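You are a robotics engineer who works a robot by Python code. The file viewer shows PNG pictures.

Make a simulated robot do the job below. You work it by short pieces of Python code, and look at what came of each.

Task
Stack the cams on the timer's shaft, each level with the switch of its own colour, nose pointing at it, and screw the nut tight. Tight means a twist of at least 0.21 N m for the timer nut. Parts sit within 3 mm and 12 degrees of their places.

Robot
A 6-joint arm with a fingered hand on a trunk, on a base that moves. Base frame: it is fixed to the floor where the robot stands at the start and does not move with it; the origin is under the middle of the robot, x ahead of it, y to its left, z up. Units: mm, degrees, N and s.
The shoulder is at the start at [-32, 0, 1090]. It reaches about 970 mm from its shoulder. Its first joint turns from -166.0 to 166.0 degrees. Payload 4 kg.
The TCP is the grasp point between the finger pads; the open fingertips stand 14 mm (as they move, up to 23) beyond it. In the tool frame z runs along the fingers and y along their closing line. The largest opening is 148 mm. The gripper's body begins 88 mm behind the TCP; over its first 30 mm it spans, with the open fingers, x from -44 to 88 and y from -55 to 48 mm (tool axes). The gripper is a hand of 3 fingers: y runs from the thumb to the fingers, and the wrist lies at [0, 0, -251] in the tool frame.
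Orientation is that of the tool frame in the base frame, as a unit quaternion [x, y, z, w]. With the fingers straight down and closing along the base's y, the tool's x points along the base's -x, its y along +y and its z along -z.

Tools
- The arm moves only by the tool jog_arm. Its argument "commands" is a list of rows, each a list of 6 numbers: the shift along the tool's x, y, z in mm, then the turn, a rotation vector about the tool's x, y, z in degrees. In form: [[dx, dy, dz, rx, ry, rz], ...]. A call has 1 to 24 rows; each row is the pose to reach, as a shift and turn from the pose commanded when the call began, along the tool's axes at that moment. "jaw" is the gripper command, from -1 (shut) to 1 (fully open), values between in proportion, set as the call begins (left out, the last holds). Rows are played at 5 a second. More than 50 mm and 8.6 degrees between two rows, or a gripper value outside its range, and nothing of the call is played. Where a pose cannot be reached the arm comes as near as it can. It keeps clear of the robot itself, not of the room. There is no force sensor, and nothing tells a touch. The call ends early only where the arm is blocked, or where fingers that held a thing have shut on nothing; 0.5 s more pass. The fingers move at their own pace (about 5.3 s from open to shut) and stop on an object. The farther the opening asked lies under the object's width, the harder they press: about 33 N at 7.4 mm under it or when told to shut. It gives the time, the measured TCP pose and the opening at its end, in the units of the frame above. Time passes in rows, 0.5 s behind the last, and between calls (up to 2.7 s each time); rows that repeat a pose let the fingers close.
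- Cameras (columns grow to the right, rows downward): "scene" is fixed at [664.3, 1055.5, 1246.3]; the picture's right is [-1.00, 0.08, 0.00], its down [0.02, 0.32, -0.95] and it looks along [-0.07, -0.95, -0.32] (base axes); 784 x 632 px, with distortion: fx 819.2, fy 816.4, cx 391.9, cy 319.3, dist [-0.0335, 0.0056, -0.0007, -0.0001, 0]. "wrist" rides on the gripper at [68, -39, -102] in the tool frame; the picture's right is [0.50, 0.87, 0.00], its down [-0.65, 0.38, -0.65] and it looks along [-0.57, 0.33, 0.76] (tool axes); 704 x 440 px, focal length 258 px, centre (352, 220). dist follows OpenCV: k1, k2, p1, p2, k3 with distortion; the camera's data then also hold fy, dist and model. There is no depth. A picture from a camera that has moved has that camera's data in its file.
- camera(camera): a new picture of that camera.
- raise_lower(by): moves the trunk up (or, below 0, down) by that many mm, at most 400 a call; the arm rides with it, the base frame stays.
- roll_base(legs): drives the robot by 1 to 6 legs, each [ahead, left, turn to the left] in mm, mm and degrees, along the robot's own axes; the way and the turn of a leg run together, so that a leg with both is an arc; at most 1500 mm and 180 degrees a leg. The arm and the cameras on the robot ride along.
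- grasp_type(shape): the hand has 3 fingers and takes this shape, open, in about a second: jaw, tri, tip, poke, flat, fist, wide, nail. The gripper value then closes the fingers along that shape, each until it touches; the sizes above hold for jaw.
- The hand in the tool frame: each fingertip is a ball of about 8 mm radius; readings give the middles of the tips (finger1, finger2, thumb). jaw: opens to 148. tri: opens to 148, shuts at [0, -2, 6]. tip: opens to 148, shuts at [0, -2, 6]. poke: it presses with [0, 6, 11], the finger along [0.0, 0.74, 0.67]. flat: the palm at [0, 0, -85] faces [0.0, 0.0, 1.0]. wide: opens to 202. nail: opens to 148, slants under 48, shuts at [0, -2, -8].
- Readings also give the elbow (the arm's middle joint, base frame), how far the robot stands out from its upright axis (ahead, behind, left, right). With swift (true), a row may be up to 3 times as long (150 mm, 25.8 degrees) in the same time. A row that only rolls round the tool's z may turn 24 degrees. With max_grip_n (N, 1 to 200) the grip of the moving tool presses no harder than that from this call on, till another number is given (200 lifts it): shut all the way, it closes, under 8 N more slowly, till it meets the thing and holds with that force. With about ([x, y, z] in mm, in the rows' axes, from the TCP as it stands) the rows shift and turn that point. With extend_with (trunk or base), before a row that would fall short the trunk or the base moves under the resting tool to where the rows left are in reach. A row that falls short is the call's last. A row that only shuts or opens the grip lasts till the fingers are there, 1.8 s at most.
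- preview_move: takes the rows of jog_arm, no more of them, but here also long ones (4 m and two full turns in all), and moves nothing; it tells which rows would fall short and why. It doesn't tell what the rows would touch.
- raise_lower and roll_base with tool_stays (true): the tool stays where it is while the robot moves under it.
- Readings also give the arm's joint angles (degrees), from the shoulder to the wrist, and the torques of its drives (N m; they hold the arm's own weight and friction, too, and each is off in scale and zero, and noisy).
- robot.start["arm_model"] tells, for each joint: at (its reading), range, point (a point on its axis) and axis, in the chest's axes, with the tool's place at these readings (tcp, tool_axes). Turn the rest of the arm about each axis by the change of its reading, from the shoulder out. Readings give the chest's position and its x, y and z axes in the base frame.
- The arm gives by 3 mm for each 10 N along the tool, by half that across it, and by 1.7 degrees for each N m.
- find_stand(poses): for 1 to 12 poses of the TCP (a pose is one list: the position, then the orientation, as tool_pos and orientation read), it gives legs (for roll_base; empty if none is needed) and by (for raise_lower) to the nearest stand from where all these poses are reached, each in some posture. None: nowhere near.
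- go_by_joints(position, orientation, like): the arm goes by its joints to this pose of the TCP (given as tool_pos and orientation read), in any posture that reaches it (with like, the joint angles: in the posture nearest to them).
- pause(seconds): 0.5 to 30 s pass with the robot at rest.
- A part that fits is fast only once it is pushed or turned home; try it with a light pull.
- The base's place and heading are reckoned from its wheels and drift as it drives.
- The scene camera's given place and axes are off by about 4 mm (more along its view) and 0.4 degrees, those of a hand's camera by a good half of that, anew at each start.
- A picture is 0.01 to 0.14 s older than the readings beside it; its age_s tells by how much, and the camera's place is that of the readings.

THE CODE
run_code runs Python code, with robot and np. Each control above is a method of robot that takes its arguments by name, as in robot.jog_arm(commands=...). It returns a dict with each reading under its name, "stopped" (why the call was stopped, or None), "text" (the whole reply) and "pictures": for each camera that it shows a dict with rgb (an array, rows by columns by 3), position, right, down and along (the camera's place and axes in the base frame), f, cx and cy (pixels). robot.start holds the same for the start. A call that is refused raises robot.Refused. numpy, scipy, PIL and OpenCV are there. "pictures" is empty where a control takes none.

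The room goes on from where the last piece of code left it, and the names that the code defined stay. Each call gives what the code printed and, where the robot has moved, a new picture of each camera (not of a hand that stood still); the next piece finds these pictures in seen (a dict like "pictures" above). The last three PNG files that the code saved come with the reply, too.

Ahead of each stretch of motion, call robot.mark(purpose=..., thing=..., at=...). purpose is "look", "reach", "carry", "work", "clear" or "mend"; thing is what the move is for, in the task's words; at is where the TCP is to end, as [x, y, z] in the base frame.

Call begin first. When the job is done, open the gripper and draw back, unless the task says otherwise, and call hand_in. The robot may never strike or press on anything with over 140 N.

Request:
begin()

```text
The code runs in /workdir/runs/start0.
t: 0.0
tool_pos: [315.2, -257.3, 1139.9]
orientation: [0.0, 1.0, 0.001, 0.0]
opening: 148.0
shape: jaw
fingertips: [[70.4, 41.4, 6.4], [-71.4, 41.1, 6.1], [-0.1, -82.6, 5.7]]
joint angles: [41.2, 0.9, 0.0, 98.9, 6.3, 73.3, -132.6]
joint torques: [1.77, -8.26, -0.2, -9.13, 0.03, -0.12, -0.05]
elbow: [61.4, -31.0, 1453.3]
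trunk travel left (down, up): [-242.0, 75.0]
robot x, y, heading: [1.0, 2.4, -0.3]
stands out: [397.0, 296.0, 332.0, 348.0]
chest position: [-61.1, 0.6, 1094.9]
chest axes: [[0.9872, 0.0, -0.1592], [0.0, 1.0, 0.0], [0.1592, 0.0, 0.9872]]
at 0 s; pictures: scene, wrist
```

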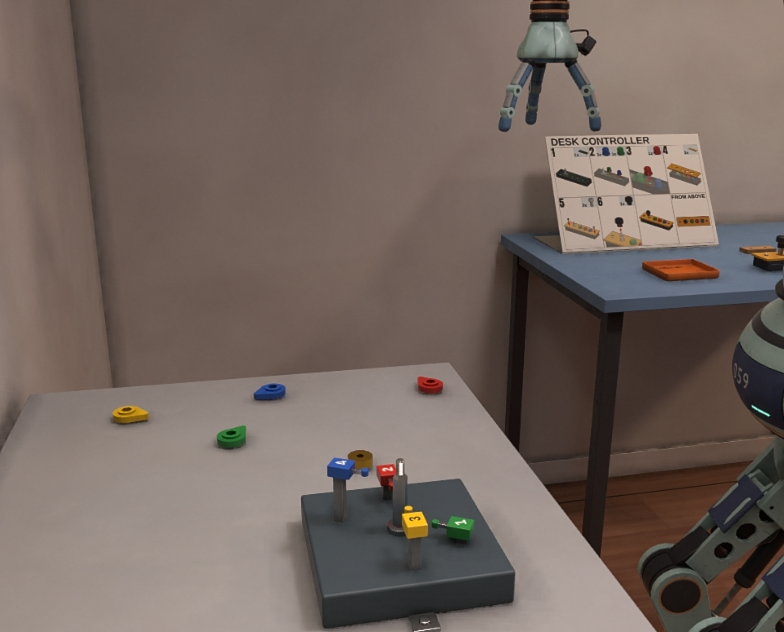

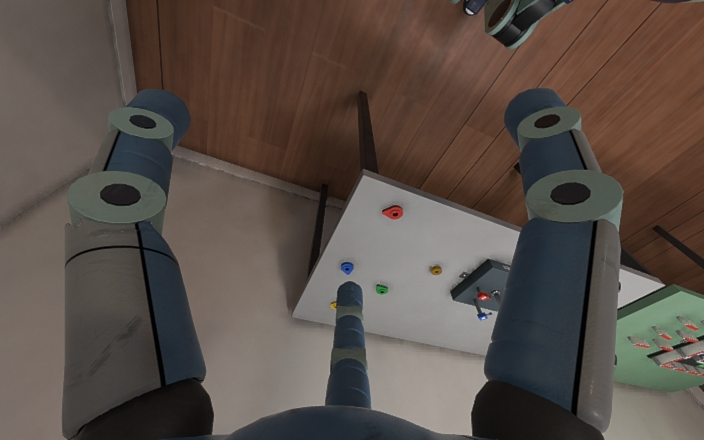

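```python
from PIL import Image
import cv2
s=robot.start
for k,v in s.items():
    if k!='pictures': print(k, v)
for c,p in s['pictures'].items():
    print(c,{k:v for k,v in p.items() if k!='rgb'})
sc=s['pictures']['scene']['rgb']
def crop(rgb,x0,y0,x1,y1,k,name):
    im=Image.fromarray(rgb[y0:y1,x0:x1]).resize(((x1-x0)*k,(y1-y0)*k),Image.BICUBIC); im.save(name)
crop(sc,290,430,530,632,5,'a.png')
crop(sc,90,360,470,480,4,'b.png')
crop(s['pictures']['wrist']['rgb'],300,180,530,340,5,'c.png')
```

```text
stopped None
text t: 0.0
tool_pos: [315.2, -257.3, 1139.9]
orientation: [0.0, 1.0, 0.001, 0.0]
opening: 148.0
shape: jaw
fingertips: [[70.4, 41.4, 6.4], [-71.4, 41.1, 6.1], [-0.1, -82.6, 5.7]]
joint angles: [41.2, 0.9, 0.0, 98.9, 6.3, 73.3, -132.6]
joint torques: [1.77, -8.26, -0.2, -9.13, 0.03, -0.12, -0.05]
elbow: [61.4, -31.0, 1453.3]
trunk travel left (down, up): [-242.0, 75.0]
robot x, y, heading: [1.0, 2.4, -0.3]
stands out: [397.0, 296.0, 332.0, 348.0]
chest position: [-61.1, 0.6, 1094.9]
chest axes: [[0.9872, 0.0, -0.1592], [0.0, 1.0, 0.0], [0.1592, 0.0, 0.9872]]
t 0.0
tool_pos [315.2, -257.3, 1139.9]
orientation [0.0, 1.0, 0.001, 0.0]
opening 148.0
shape jaw
fingertips [[70.4, 41.4, 6.4], [-71.4, 41.1, 6.1], [-0.1, -82.6, 5.7]]
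joint angles [41.2, 0.9, 0.0, 98.9, 6.3, 73.3, -132.6]
joint torques [1.77, -8.26, -0.2, -9.13, 0.03, -0.12, -0.05]
elbow [61.4, -31.0, 1453.3]
trunk travel left (down, up) [-242.0, 75.0]
robot x, y, heading [1.0, 2.4, -0.3]
stands out [397.0, 296.0, 332.0, 348.0]
chest position [-61.1, 0.6, 1094.9]
chest axes [[0.9872, 0.0, -0.1592], [0.0, 1.0, 0.0], [0.1592, 0.0, 0.9872]]
arm_model {'at': [41.16, 0.89, 0.0, 98.94, 6.31, 73.31, -132.62], 'range': [[-164.0, 164.0], [-84.0, 118.0], [0.0, 0.0], [2.0, 147.0], [-164.0, 164.0], [-115.0, 115.0], [-172.0, 172.0]], 'point': [[30.0, 0.0, -167.5], [30.0, 0.0, 0.0], [31.3, -1.2, 112.3], [63.0, -28.9, 373.8], [149.9, -104.8, 392.3], [324.3, -257.3, 352.2], [335.4, -257.3, 283.1]], 'axis': [[0.0, 0.0, -1.0], [0.6582, 0.7529, 0.0], [0.0, 0.0, 0.0], [0.6582, 0.7529, 0.0], [0.7418, -0.6485, -0.1708], [0.6683, 0.736, 0.1082], [0.1598, 0.0, -0.9871]], 'slides': [False, False, False, False, False, False, False], 'tcp': [364.3, -257.2, 104.7], 'tool_axes': [[-0.9871, -0.0001, -0.1598], [-0.0001, 1.0, 0.0], [0.1598, 0.0, -0.9871]]}
scene {'position': array([ 664.3, 1055.5, 1246.3]), 'right': array([-0.9969,  0.0783,  0.    ]), 'down': array([ 0.0248,  0.316 , -0.9484]), 'along': array([-0.0743, -0.9455, -0.317 ]), 'f': 819.2, 'cx': 391.9, 'cy': 319.3, 'fy': 816.4, 'dist': array([-0.0335,  0.0056, -0.0007, -0.0001,  0.    ]), 'model': 'radial', 'age_s': 0.048}
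wrist {'position': array([ 245.9, -296.9, 1241.8]), 'right': array([-5.000e-01,  8.661e-01, -5.000e-04]), 'down': array([0.6546, 0.3783, 0.6544]), 'along': array([ 0.5669,  0.3269, -0.7561]), 'f': 257.9, 'cx': 352.0, 'cy': 220.0, 'age_s': 0.046}
at 0 s; pictures: a.png, b.png, c.png
```

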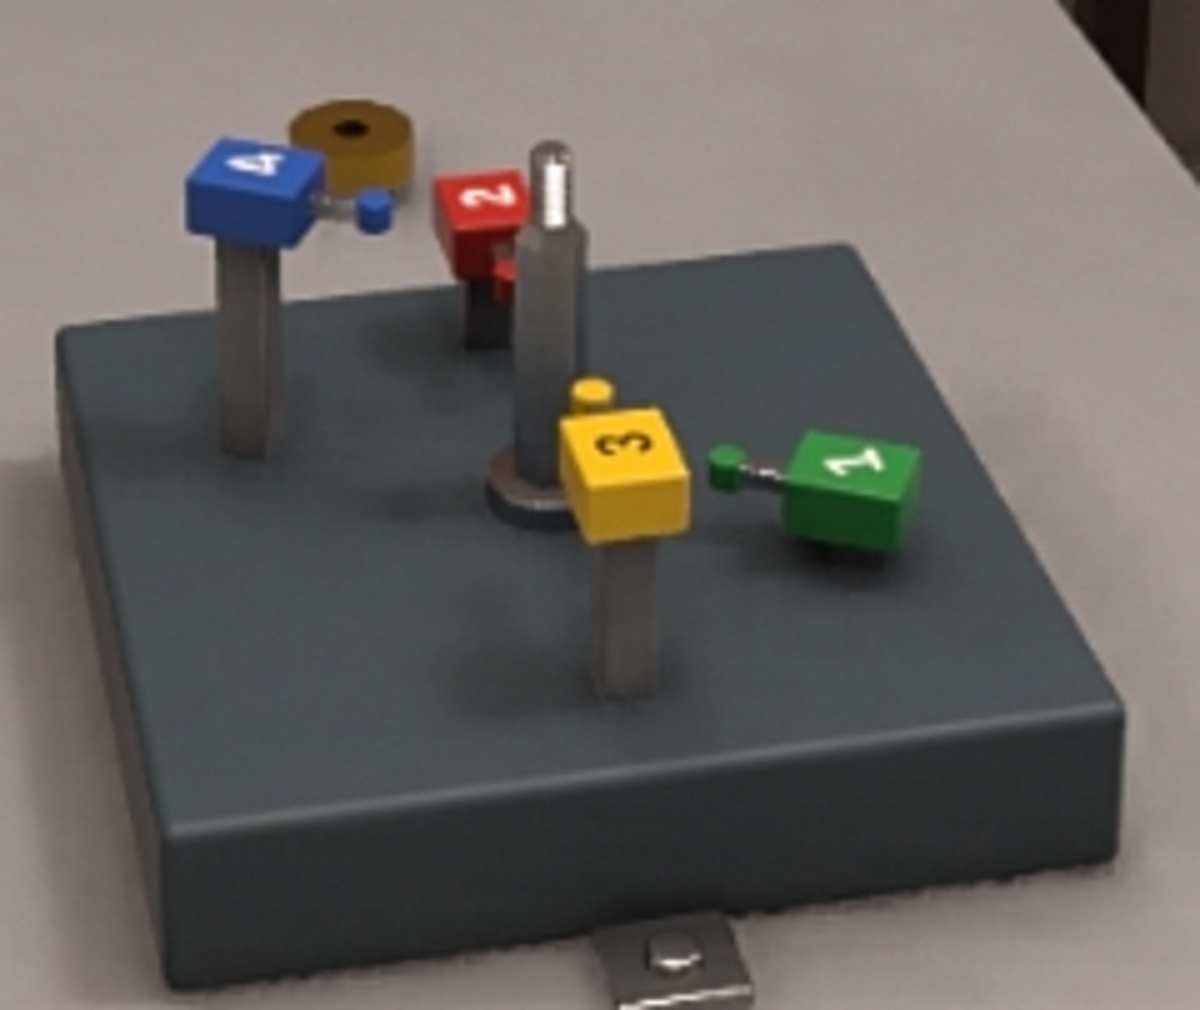

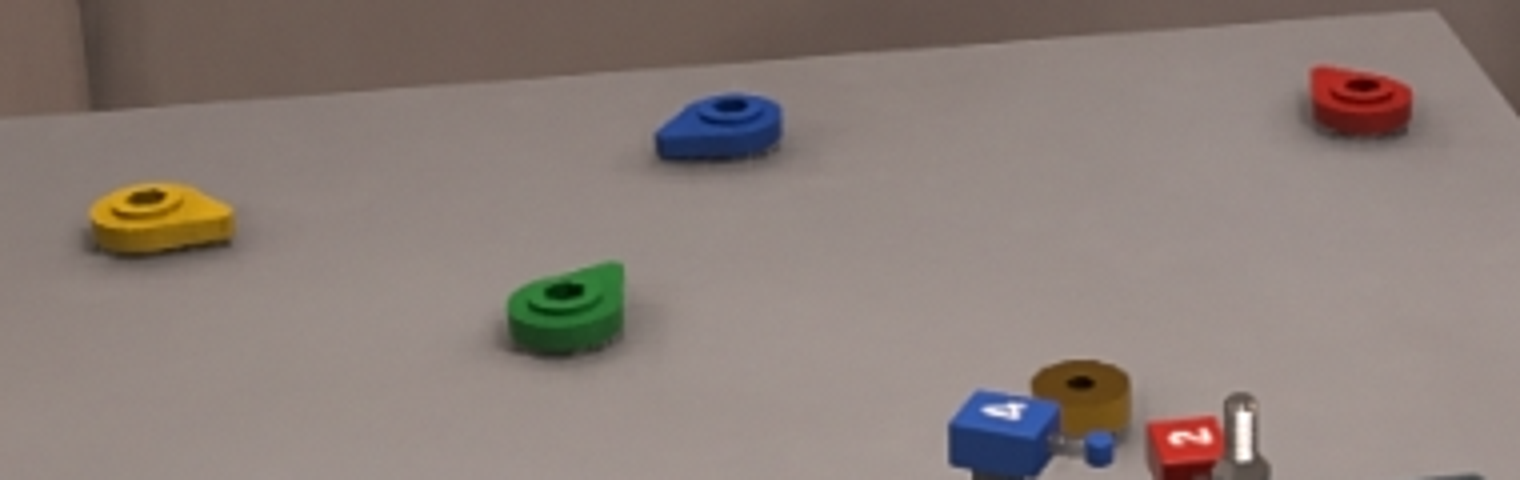

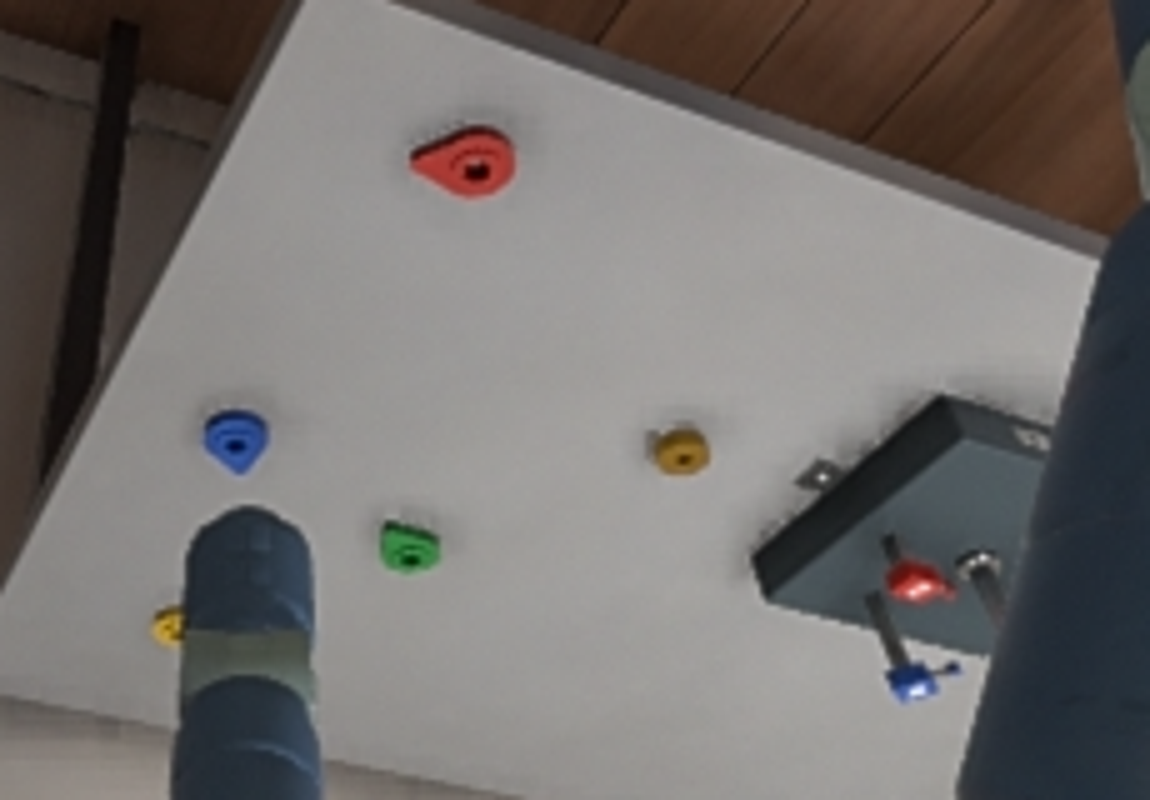

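```python
from scipy.spatial.transform import Rotation as R
def ray(p,u,v):
    if 'dist' in p:
        K=np.array([[p['f'],0,p['cx']],[0,p['fy'],p['cy']],[0,0,1]])
        x,y=cv2.undistortPoints(np.array([[[u,v]]],float),K,np.array(p['dist']))[0,0]
    else:
        x=(u-p['cx'])/p['f']; y=(v-p['cy'])/p['f']
    d=np.array(p['along'])+x*np.array(p['right'])+y*np.array(p['down'])
    return np.array(p['position'],float),d/np.linalg.norm(d)
def proj(p,X):
    X=np.atleast_2d(np.array(X,float))-np.array(p['position'])
    M=np.array([p['right'],p['down'],p['along']]); c=X@M.T
    x=c[:,0]/c[:,2]; y=c[:,1]/c[:,2]
    if 'dist' in p:
        k1,k2,p1,p2,k3=p['dist']; r2=x*x+y*y; g=1+k1*r2+k2*r2*r2+k3*r2**3
        x,y=x*g+2*p1*x*y+p2*(r2+2*x*x), y*g+p1*(r2+2*y*y)+2*p2*x*y
    return np.stack([p['cx']+p['f']*x,p['cy']+p.get('fy',p['f'])*y],1)
def tri(*rays):
    A=np.zeros((3,3));b=np.zeros(3)
    for o,d in rays:
        M=np.eye(3)-np.outer(d,d);A+=M;b+=M@o
    X=np.linalg.solve(A,b)
    return X,[round(float(np.linalg.norm(np.cross(X-o,d))),1) for o,d in rays]
def onz(p,u,v,z):
    o,d=ray(p,u,v); return o+d*(z-o[2])/d[2]
S0=s['pictures']['scene'];W0=s['pictures']['wrist']
def uc(x0,y0,k,u,v): return (x0+(u+.5)/k-.5,y0+(v+.5)/k-.5)
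np.set_printoptions(precision=2,suppress=True)
pts={'red':(uc(90,360,4,1361,85),uc(300,180,5,476,171)),
'blue':(uc(90,360,4,731,104),uc(300,180,5,235,446)),
'green':(uc(90,360,4,565,290),uc(300,180,5,409,560)),
'nut':(uc(90,360,4,1080,382),uc(300,180,5,684,460)),
'sw4':(uc(290,430,5,256,162),uc(300,180,5,918,690)),
'sw2':(uc(290,430,5,486,195),uc(300,180,5,918,587)),
'corner':(uc(90,360,4,1437,11),(363,173)),
'tcorner':(uc(290,430,5,848,243),uc(300,180,5,962,438)),
'tcorner2':(uc(290,430,5,60,328),uc(300,180,5,770,600)),
}
for k,(a,b) in pts.items():
    print(k,tri(ray(S0,*a),ray(W0,*b)))
# average scene frames
fr=[robot.camera(camera='scene')['pictures']['scene']['rgb'].astype(float) for i in range(6)]
print(np.std(fr,0).mean())
```

```text
red (array([523.04, -25.59, 787.91]), [1.7, 1.7])
blue (array([748.96, -24.35, 788.87]), [0.5, 0.5])
green (array([791.7 , 121.41, 789.19]), [0.6, 0.6])
nut (array([633.3 , 198.24, 790.82]), [1.7, 1.7])
sw4 (array([656.17, 365.73, 872.49]), [2.6, 2.6])
sw2 (array([609.88, 329.08, 843.51]), [2.7, 2.7])
corner (array([ 477.96, -138.53,  770.55]), [2.4, 2.4])
tcorner (array([530.5 , 292.24, 808.88]), [2.0, 2.0])
tcorner2 (array([696.2 , 316.85, 809.27]), [3.0, 3.0])
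0.6679363562630767
at 0 s; pictures: none, as the robot has not moved
```

```python
fr+=[robot.camera(camera='scene')['pictures']['scene']['rgb'].astype(float) for i in range(6)]
SA=np.mean(fr,0).round().astype(np.uint8)
def crop(rgb,x0,y0,x1,y1,k,name=None,gam=1.0):
    a=rgb[y0:y1,x0:x1]
    if gam!=1: a=(255*(a/255.)**gam).astype(np.uint8)
    im=Image.fromarray(a).resize(((x1-x0)*k,(y1-y0)*k),Image.LANCZOS)
    if name: im.save(name)
    return im
crop(SA,320,445,480,575,8,'a.png',0.7)
ims=[crop(SA,x-25,y-18,x+25,y+18,14,None,0.7) for x,y in [(130,415),(231,437),(270,392),(430,385)]]
big=Image.new('RGB',(1400,1008))
for i,im in enumerate(ims): big.paste(im,((i%2)*700,(i//2)*504))
big.save('b.png')
for n,(u,v) in dict(a=(848,243),b=(60,328),c=(170,832),d=(1122,706)).items(): print(n,onz(S0,*uc(290,430,5,u,v),809))
```

```text
a [532.3  291.08 809.  ]
b [698.81 313.11 809.  ]
c [676.34 478.48 809.  ]
d [509.68 456.71 809.  ]
at 0 s; pictures: a.png, b.png
```

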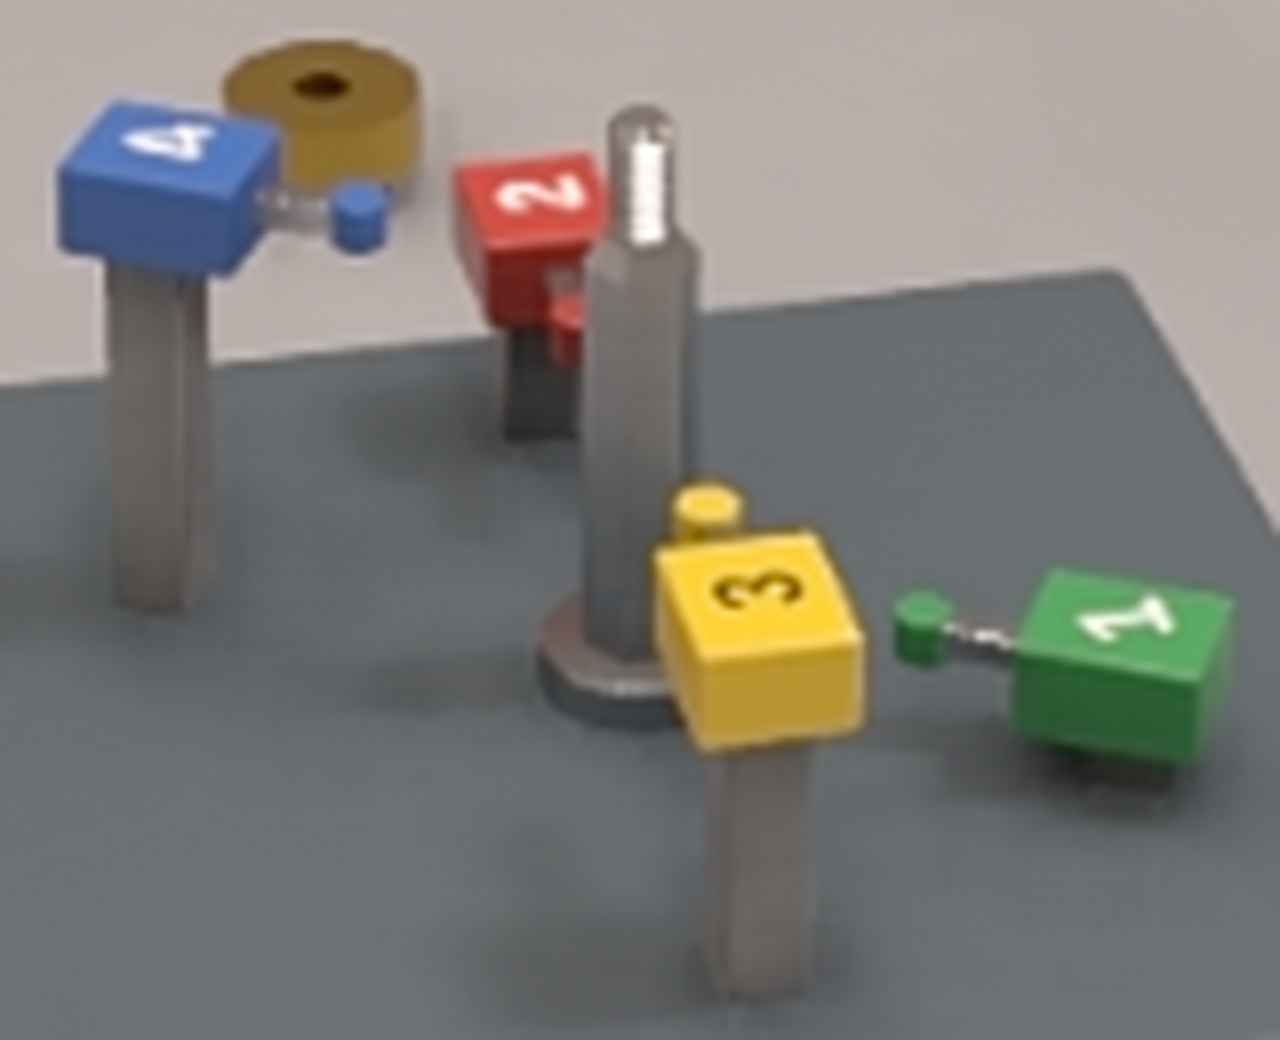

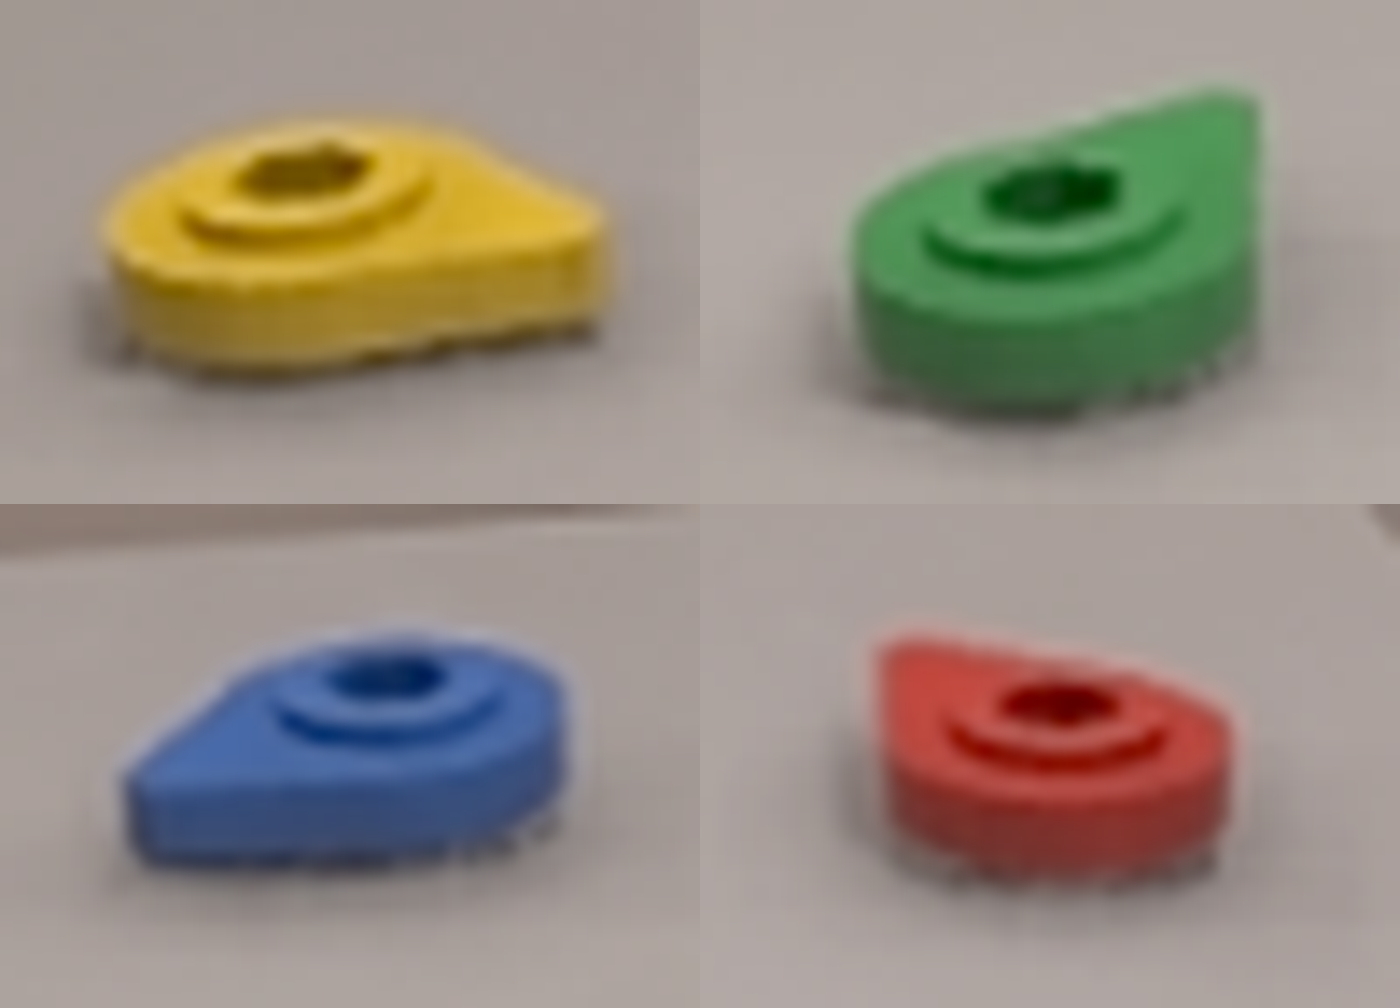

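```python
C=np.array([604.3,384.8])
def zat(p,u,v,xy):
    o,d=ray(p,u,v); t=np.dot(np.array(xy)-o[:2],d[:2])/np.dot(d[:2],d[:2]); return o+t*d
A=lambda u,v: uc(320,445,8,u,v)
print('shaft tip',zat(S0,*A(642,115),C),'hex top',zat(S0,*A(642,250),C),'collar top',zat(S0,*A(637,640),C))
print('collar left',onz(S0,*A(537,645),813), 'hexL',zat(S0,*A(582,400),C),'hexR',zat(S0,*A(700,300),C),'studL',zat(S0,*A(608,180),C),zat(S0,*A(677,180),C))
for n,(u,v) in dict(b=(165,590),r=(548,420),y=(758,965),g=(1115,770)).items():
    X=onz(S0,*A(u,v),809); print(n,X,np.linalg.norm(X[:2]-C),np.degrees(np.arctan2(*(X[:2]-C)[::-1])))
tops=dict(b=[(120,100),(283,122),(226,197),(58,172)],r=[(453,165),(592,152),(625,237),(485,250)],y=[(655,550),(815,533),(864,637),(700,660)],g=[(1053,568),(1237,597),(1197,682),(1015,652)])
for n,z in dict(b=871,r=843,y=857,g=829).items():
    Q=np.array([onz(S0,*A(*q),z) for q in tops[n]]);X=Q.mean(0)
    print(n,X,np.linalg.norm(X[:2]-C),np.degrees(np.arctan2(*(X[:2]-C)[::-1])),np.linalg.norm(Q-np.roll(Q,1,0),axis=1))
for n,(u,v,z) in dict(b=(360,198,868),y=(707,502,854),g=(922,610,826)).items():
    X=onz(S0,*A(u,v),z); print('roller',n,X,np.linalg.norm(X[:2]-C),np.degrees(np.arctan2(*(X[:2]-C)[::-1])))
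cs=dict(y=((130,415),(305,171),(603,225)),g=((231,437),(1052-700,192),(1240-700,92)),b=((270,392),(386,677-504),(132,782-504)),r=((430,385),(1060-700,704-504),(895-700,640-504)))
for n,((x,y),h,t) in cs.items():
    H=onz(S0,*uc(x-25,y-18,14,*h),788.5);T=onz(S0,*uc(x-25,y-18,14,*t),785)
    print(n,H,T,np.linalg.norm((T-H)[:2]),np.degrees(np.arctan2(T[1]-H[1],T[0]-H[0])))
G=lambda u,v: uc(231-25,437-18,14,u-700,v)
print(onz(S0,*G(852,245),785),onz(S0,*G(1260,215),785),onz(S0,*G(922,215),788),onz(S0,*G(1183,195),788))
f=onz(S0,*G(1030,322),785);print(f,zat(S0,*G(1030,412),f[:2]))
print('nut',onz(S0,*A(222,90),791),onz(S0,*A(422,90),791));f=onz(S0,*A(322,135),791);print(f,zat(S0,*A(322,205),f[:2]))
print('base bottom',zat(S0,*uc(290,430,5,172,990),[676.34,478.48]))
```

```text
shaft tip [604.28 384.8  885.25] hex top [604.23 384.81 867.65] collar top [604.65 384.77 815.18]
collar left [616.3  381.52 813.  ] hexL [611.16 384.26 847.75] hexR [597.5  385.48 861.13] studL [608.17 384.48 876.8 ] [600.23 385.19 876.85]
b [660.19 359.69 809.  ] 61.26939260575411 -24.194339876888495
r [610.7  323.57 809.  ] 61.5640191566995 -84.0307559888642
y [596.08 441.36 809.  ] 57.158874245526626 98.27025470205554
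g [550.72 406.93 809.  ] 57.96946923803222 157.55478648799263
b [658.14 362.   871.  ] 58.47010085415944 -22.955439598163323 [18.87 20.57 19.25 20.93]
r [612.13 327.67 843.  ] 57.66152852690257 -82.19891548640368 [22.13 17.93 22.23 17.61]
y [596.54 441.91 857.  ] 57.638629808984064 97.73817669951536 [22.23 18.   21.28 18.2 ]
g [550.16 407.49 829.  ] 58.70655162946238 157.26427614076903 [18.6  21.87 18.75 21.22]
roller b [636.27 370.56 868.  ] 34.9937350135657 -24.007200855420585
roller y [599.78 417.89 854.  ] 33.393019827589555 97.77917520715164
roller g [572.49 397.93 826.  ] 34.41391792723968 157.5767618640289
y [939.03  38.45 788.5 ] [910.05  45.17 785.  ] 29.754095859593257 166.93715649962482
g [792.64 119.42 788.5 ] [778.63  92.79 785.  ] 30.090217342539496 -117.74638181021106
b [749.78 -25.18 788.5 ] [774.16  -8.46 785.  ] 29.568654060854676 34.43888282934164
r [523.93 -26.26 788.5 ] [538.01 -53.15 785.  ] 30.350747832140943 -62.37728813521013
[810.27 121.64 785.  ] [774.54 118.3  785.  ] [803.83 122.18 788.  ] [781.04 119.87 788.  ]
[792.81 137.98 785.  ] [793.36 138.06 776.22]
nut [649.16 197.3  791.  ] [620.01 199.56 791.  ]
[635.15 212.14 791.  ] [635.3  212.13 779.59]
base bottom [676.91 478.49 776.64]
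at 0 s; pictures: none, as the robot has not moved
```

```python
crop(SA,480,0,620,140,8,'a.png',0.7)
crop(SA,600,260,784,632,3,'b.png',0.6)
print('edge',onz(S0,449,363,776.5),onz(S0,655,630,776.5),onz(S0,30,395,776.5))
def ony(p,u,v,y):
    o,d=ray(p,u,v); return o+d*(y-o[1])/d[1]
print('belly',ony(S0,733,370,0),'knee',ony(S0,648,595,100),ony(S0,638,570,-100))
print('table edge in wrist',onz(W0,363,173,776.5),onz(W0,665,284,776.5),onz(W0,293,316,776.5))
def Rdown(yaw):  # yaw about base z from the standard down pose
    return R.from_euler('z',yaw,degrees=True)*R.from_quat([0,1,0,0])
q=list(Rdown(0).as_quat())
P=[[939,38,790],[939,38,850],[792,119,790],[750,-25,790],[524,-26,790],[604,385,830],[604,385,930]]
r=robot.find_stand(poses=[p+q for p in P]);print(r)
r=robot.find_stand(poses=[p+q for p in P[2:]]);print(r)
```

```text
edge [ 482.3  -123.66  776.5 ] [396.89 504.69 776.5 ] [1094.39  -45.57  776.5 ]
belly [ 84.65   0.   801.4 ] knee [217.98 100.   494.56] [ 148.16 -100.    390.6 ]
table edge in wrist [ 472.48 -140.15  776.5 ] [341.82 855.5  776.5 ] [1085.84  -52.1   776.5 ]
{'stopped': None, 'text': 'legs: [[375.0, 225.0, 0.0]]\nby: -100.0', 'legs': [[375.0, 225.0, 0.0]], 'by': -100.0, 'pictures': {}}
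{'stopped': None, 'text': 'legs: [[225.0, 75.0, 0.0]]\nby: 0.0', 'legs': [[225.0, 75.0, 0.0]], 'by': 0.0, 'pictures': {}}
at 0 s; pictures: scene, wrist, a.png, b.png
```

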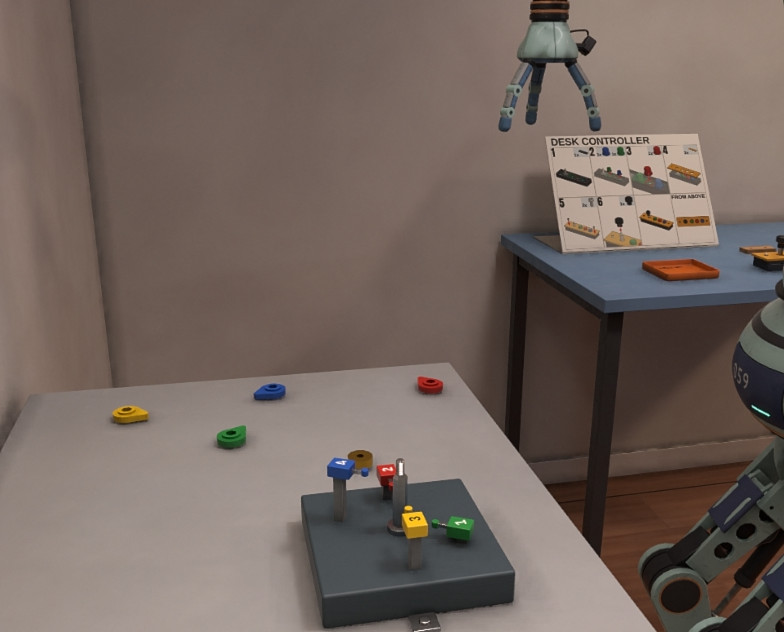

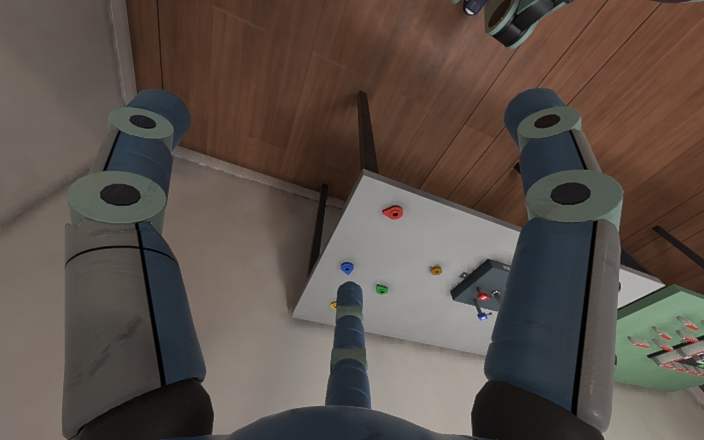

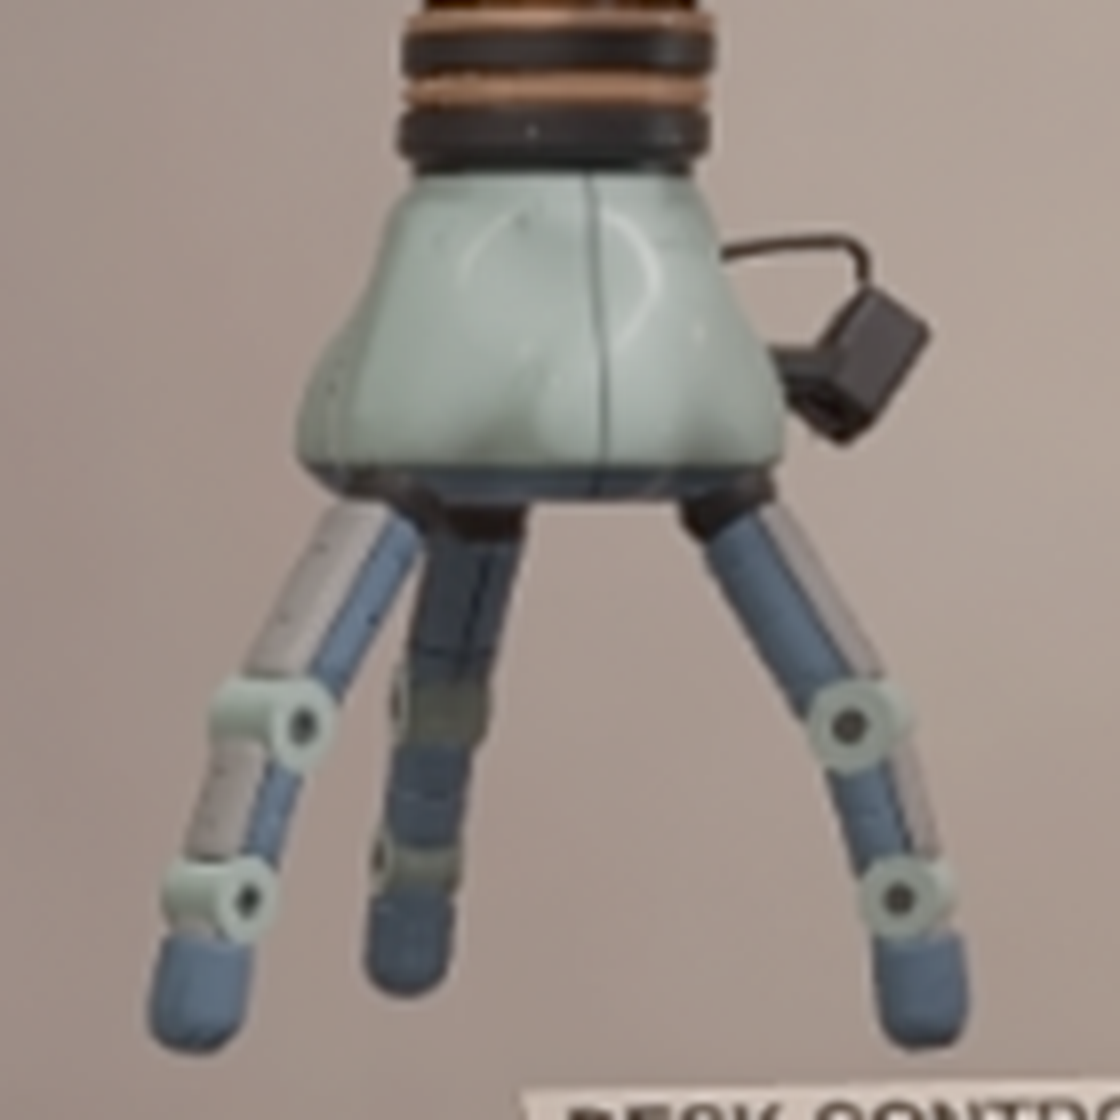

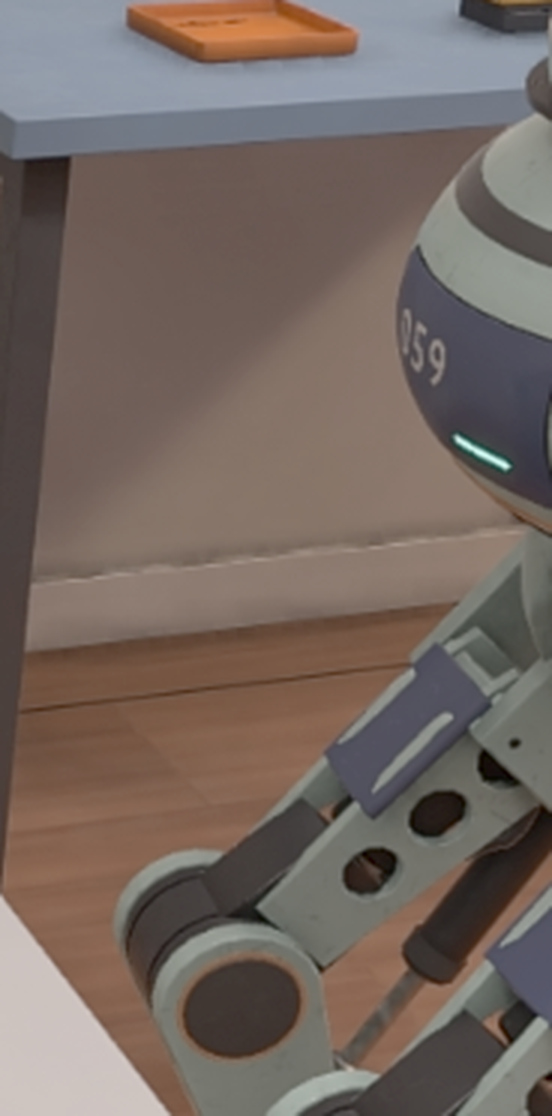

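```python
am=s['arm_model']
AP=np.array(am['point']);AX=np.array(am['axis']);AT=np.array(am['at'])
print(np.linalg.norm(AP[3]-AP[1]),np.linalg.norm(AP[5]-AP[3]))
def fk(qd):
    p=np.array(am['tcp'],float);M=np.array(am['tool_axes']).T
    for j in range(6,-1,-1):
        if j==2: continue
        Rj=R.from_rotvec(AX[j]/np.linalg.norm(AX[j])*np.radians(qd[j]-AT[j])).as_matrix()
        p=AP[j]+Rj@(p-AP[j]);M=Rj@M
    return p,M
for e in [2,10,20,25,30,40,50,60,147]:
    qq=AT.copy();qq[3]=e;p,M=fk(qq);print(e,np.linalg.norm(p-251*M[:,2]-AP[1]))
print('leg foot',onz(W0,362,93,0),'far leg',onz(W0,324,185,0))
print('base bit',[onz(W0,470,10,z) for z in (0,100,200)])
crop(W0['rgb'],420,0,704,80,5,'a.png',0.6)
for P in ([[939,38,790]],[[939,38,790],[939,38,850]],[[792,119,790]]):
    print(robot.find_stand(poses=[p+q for p in P])['text'])
```

```text
376.3650488554961 347.7223173740794
2 721.1099756640527
10 723.8000725257755
20 722.2118255657161
25 719.3574261365939
30 715.1359139764463
40 702.6264550125701
50 684.7791489494551
60 661.7305964808295
147 278.96579599346217
leg foot [505.19 -96.31   0.  ] far leg [1028.36  -30.08    0.  ]
base bit [array([ 58.17, 102.98,   0.  ]), array([ 73.29,  70.78, 100.  ]), array([ 88.41,  38.58, 200.  ])]
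legs: [[600.0, -375.0, 0.0]]
by: 0.0
legs: [[600.0, -375.0, 0.0]]
by: 0.0
legs: [[300.0, 150.0, 0.0]]
by: 0.0
at 0 s; pictures: scene, wrist, a.png
```

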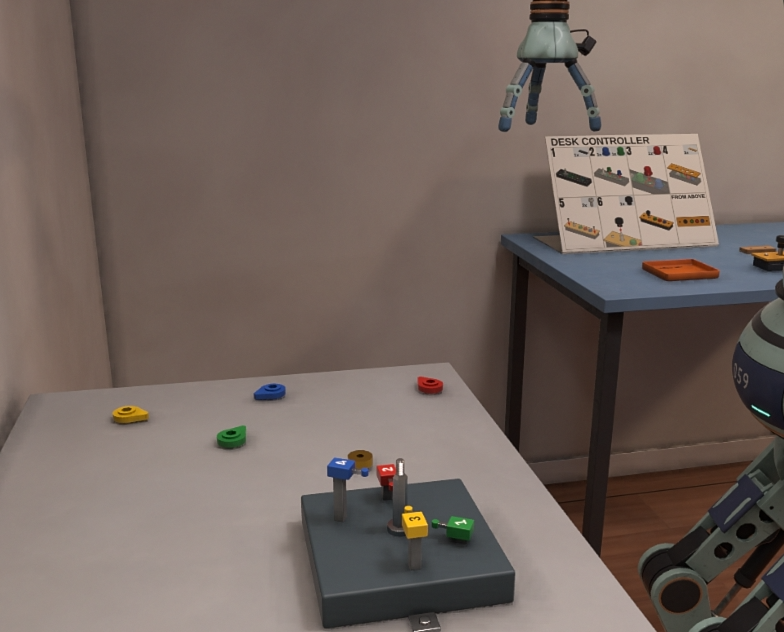

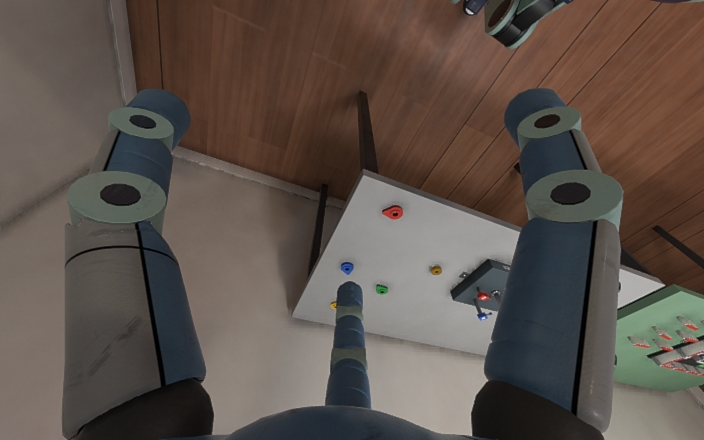

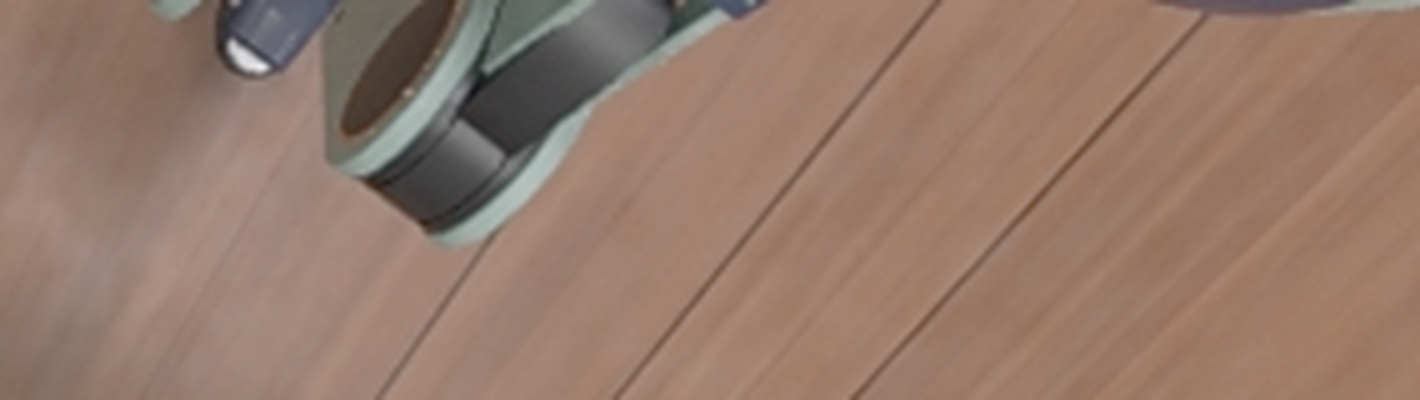

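```python
def show(r):
    print({k:r[k] for k in ['stopped','t','tool_pos','orientation','opening','fingertips','joint angles','joint torques','chest position','robot x, y, heading'] if k in r})
robot.mark(purpose='reach',thing='green cam',at=[627,-57,1140])
r=robot.roll_base(legs=[[312,200,0]]);print(r['text'])
last=r
```

```text
t: 2.5
tool_pos: [621.1, -54.6, 1140.8]
orientation: [-0.003, 1.0, 0.0, 0.001]
opening: 148.0
shape: jaw
fingertips: [[70.4, 41.4, 6.4], [-71.4, 41.1, 6.1], [-0.1, -82.6, 5.7]]
joint angles: [41.2, 0.9, 0.0, 98.9, 6.3, 73.3, -132.6]
joint torques: [2.31, -8.45, -0.1, -8.87, 0.09, -0.21, -0.14]
elbow: [366.4, 174.2, 1451.2]
trunk travel left (down, up): [-242.0, 75.0]
robot x, y, heading: [305.8, 204.8, 0.3]
stands out: [396.0, 297.0, 331.0, 349.0]
chest position: [243.6, 200.7, 1094.8]
chest axes: [[0.9873, 0.0055, -0.1586], [-0.0054, 1.0, 0.0005], [0.1586, 0.0003, 0.9873]]
at 2 s; pictures: scene, wrist
```

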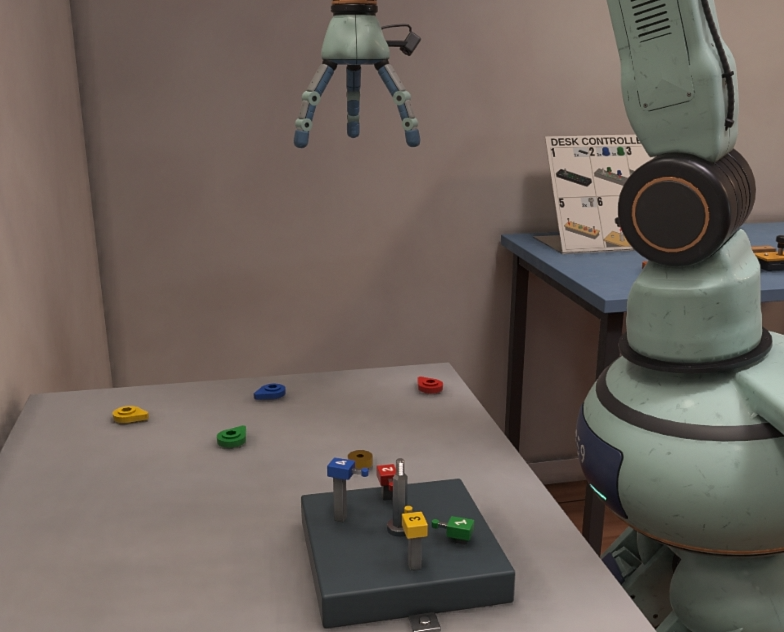

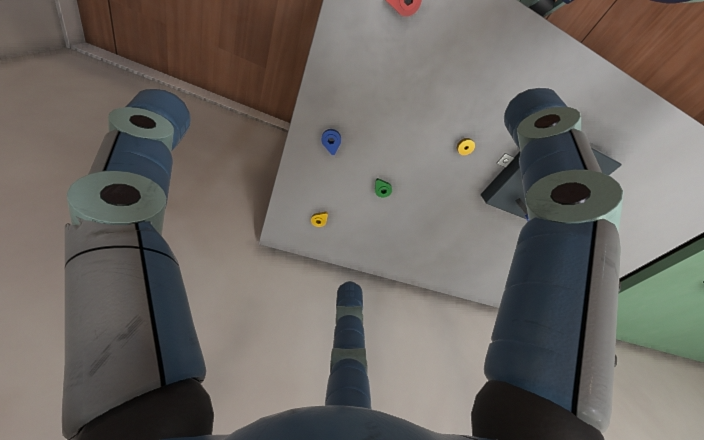

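```python
LOG={}
def snap(name):
    w=robot.camera(camera='wrist'); sc=robot.camera(camera='scene')
    W=dict(w['pictures']['wrist']);S=dict(sc['pictures']['scene'])
    W['rgb']=np.mean([W['rgb']]+[robot.camera(camera='wrist')['pictures']['wrist']['rgb'] for i in range(2)],0).round().astype(np.uint8)
    S['rgb']=np.mean([S['rgb']]+[robot.camera(camera='scene')['pictures']['scene']['rgb'] for i in range(2)],0).round().astype(np.uint8)
    LOG[name]=dict(W=W,S=S,r={k:v for k,v in last.items() if k!='pictures'},cmd=(CP.copy(),CR))
    return W,S
CP=np.array(last['tool_pos']);CR=R.from_quat(last['orientation'])
W1,S1=snap('base')
print({k:v for k,v in W1.items() if k!='rgb'})
print({k:v for k,v in seen['wrist'].items() if k!='rgb'})
print({k:v for k,v in S1.items() if k!='rgb'})
print(CR.inv().apply(W1['position']-CP))
def mosaic(rgb,cs,hw,hh,k,name,gam=1,ncol=2):
    ims=[crop(rgb,int(x)-hw,int(y)-hh,int(x)+hw,int(y)+hh,k,None,gam) for x,y in cs]
    big=Image.new('RGB',(2*hw*k*ncol,2*hh*k*((len(ims)+ncol-1)//ncol)))
    for i,im in enumerate(ims): big.paste(im,((i%ncol)*2*hw*k,(i//ncol)*2*hh*k))
    big.save(name)
mosaic(W1['rgb'],[(319,220),(383,188),(331,141),(466,147)],18,18,14,'a.png',0.7)
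for n,X in dict(y=[939,38.5,788.5],g=[792.6,119.4,788.5],b=[749.8,-25.2,788.5],r=[523.9,-26.3,788.5],n=[634.5,198.4,791]).items(): print(n,proj(W1,X))
```

```text
{'position': array([ 552.4,  -94.6, 1241.1]), 'right': array([-0.5 ,  0.86, -0.  ]), 'down': array([0.65, 0.38, 0.65]), 'along': array([ 0.57,  0.33, -0.76]), 'f': 257.9, 'cx': 352.0, 'cy': 220.0, 'age_s': 0.024}
{'position': array([ 552.4,  -94.6, 1241.1]), 'right': array([-0.5 ,  0.86, -0.  ]), 'down': array([0.65, 0.38, 0.65]), 'along': array([ 0.57,  0.33, -0.76]), 'f': 257.9, 'cx': 352.0, 'cy': 220.0, 'age_s': 0.024}
{'position': array([ 664.3, 1055.5, 1246.3]), 'right': array([-1.  ,  0.08,  0.  ]), 'down': array([ 0.02,  0.32, -0.95]), 'along': array([-0.07, -0.95, -0.32]), 'f': 819.2, 'cx': 391.9, 'cy': 319.3, 'fy': 816.4, 'dist': array([-0.03,  0.01, -0.  , -0.  ,  0.  ]), 'model': 'radial', 'age_s': 0.026}
[  68.74  -39.59 -100.44]
y [[318.03 223.02]]
g [[382.09 192.88]]
b [[330.72 143.86]]
r [[406.39   6.46]]
n [[465.06 151.07]]
at 2 s; pictures: a.png
```

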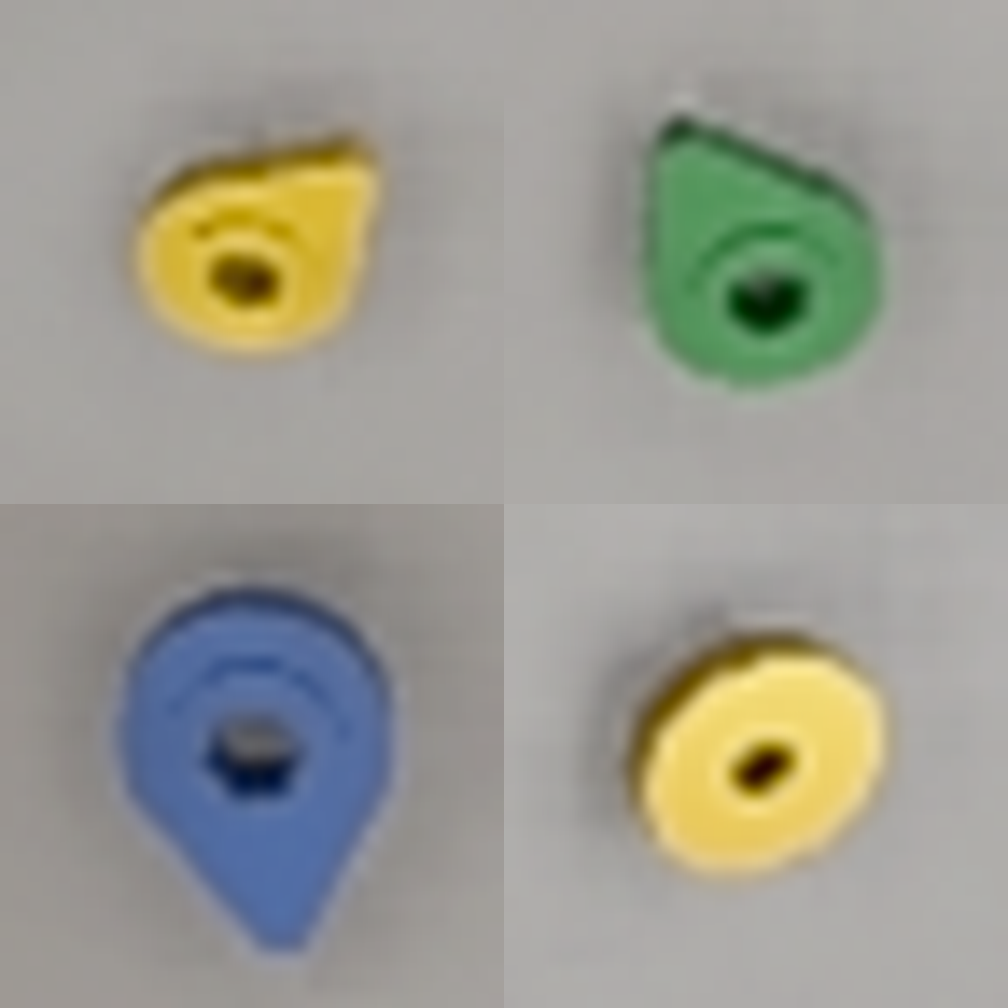

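```python
obs1=dict(y=uc(319-18,220-18,14,244,279),g=uc(383-18,188-18,14,766-504,298),b=uc(331-18,141-18,14,254,757-504),n=uc(466-18,147-18,14,763-504,769-504))
for n,o in obs1.items(): print(n,onz(W1,*o,788.5 if n!='n' else 791))
from scipy.spatial.transform import Slerp
def rows_from(poses):
    out=[]
    for p,Rr in poses:
        out.append([float(x) for x in list(CR.inv().apply(np.array(p)-CP))+list((CR.inv()*Rr).as_rotvec(degrees=True))])
    return out
def play(poses,**kw):
    global CP,CR,last
    r=robot.jog_arm(commands=rows_from(poses),**kw)
    last=r
    if r['stopped'] is None:
        CP=np.array(poses[-1][0],float);CR=poses[-1][1]
    else:
        print('STOPPED',r['text']); CP=np.array(r['tool_pos']);CR=R.from_quat(r['orientation'])
    e=(R.from_quat(r['orientation'])*CR.inv()).as_rotvec(degrees=True)
    print('t',r['t'],'pos',r['tool_pos'],'err',np.array(r['tool_pos'])-CP,'rot err',e,'open',r['opening'],'\n  tips',r['fingertips'],'\n  q',r['joint angles'],'tau',r['joint torques'],'chest',r['chest position'])
    return r
def yaw_of(Rr):
    y=Rr.apply([0,1,0]); return np.degrees(np.arctan2(-y[0],y[1]))
def ease(n):
    t=np.arange(1,n+1)/n; return 0.5*(3*t*t-2*t**3)+0.5*t
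def bez(ctrl,R1,n,rfrac=1.0):
    pts=np.array([CP]+[np.array(c,float) for c in ctrl]); sl=Slerp([0,1],R.concatenate([CR,R1]));out=[]
    ts=np.linspace(0,1,201);cur=[]
    for t in ts:
        a=pts.copy()
        while len(a)>1:a=a[:-1]*(1-t)+a[1:]*t
        cur.append(a[0])
    cur=np.array(cur);L=np.r_[0,np.cumsum(np.linalg.norm(np.diff(cur,axis=0),axis=1))]+ts*1e-6
    for e in ease(n):
        out.append((np.array([np.interp(e*L[-1],L,cur[:,i]) for i in range(3)]),sl(min(1,e/rfrac))))
    return out
jaw=lambda o: float(o/74-1)
path=bez([[740,70,1030],[787,115,930],[787,115,840]],Rdown(62),14)
print(robot.preview_move(commands=rows_from(path))['text'])
for P,y in [([933,33,790],47),([933,33,860],-43),([518,-30,790],0),([518,-30,900],0),([598,380,825],-22),([598,380,920],-22)]:
    print(P,robot.preview_move(commands=rows_from([(P,Rdown(y))]))['text'])
```

```text
y [934.62  36.31 788.5 ]
g [786.96 118.54 788.5 ]
b [744.23 -28.09 788.5 ]
n [628.4  194.57 791.  ]
every row is in reach
fingertips at the last pose, as now bent (base frame): [[718.0, 72.0, 833.0], [784.0, 197.0, 833.0], [860.0, 77.0, 833.0]]
[933, 33, 790] every row is in reach
fingertips at the last pose, as now bent (base frame): [[855.0, 9.0, 783.0], [951.0, 113.0, 783.0], [993.0, -23.0, 783.0]]
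[933, 33, 860] every row is in reach
fingertips at the last pose, as now bent (base frame): [[909.0, 112.0, 853.0], [1013.0, 15.0, 853.0], [877.0, -27.0, 853.0]]
[518, -30, 790] every row is in reach
fingertips at the last pose, as now bent (base frame): [[447.0, 11.0, 784.0], [589.0, 11.0, 784.0], [518.0, -112.0, 784.0]]
[518, -30, 900] every row is in reach
fingertips at the last pose, as now bent (base frame): [[447.0, 11.0, 894.0], [589.0, 11.0, 894.0], [518.0, -112.0, 894.0]]
[598, 380, 825] every row is in reach
fingertips at the last pose, as now bent (base frame): [[548.0, 445.0, 819.0], [679.0, 392.0, 818.0], [568.0, 304.0, 818.0]]
[598, 380, 920] every row is in reach
fingertips at the last pose, as now bent (base frame): [[548.0, 445.0, 914.0], [680.0, 392.0, 913.0], [568.0, 304.0, 913.0]]
at 2 s; pictures: scene, wrist
```

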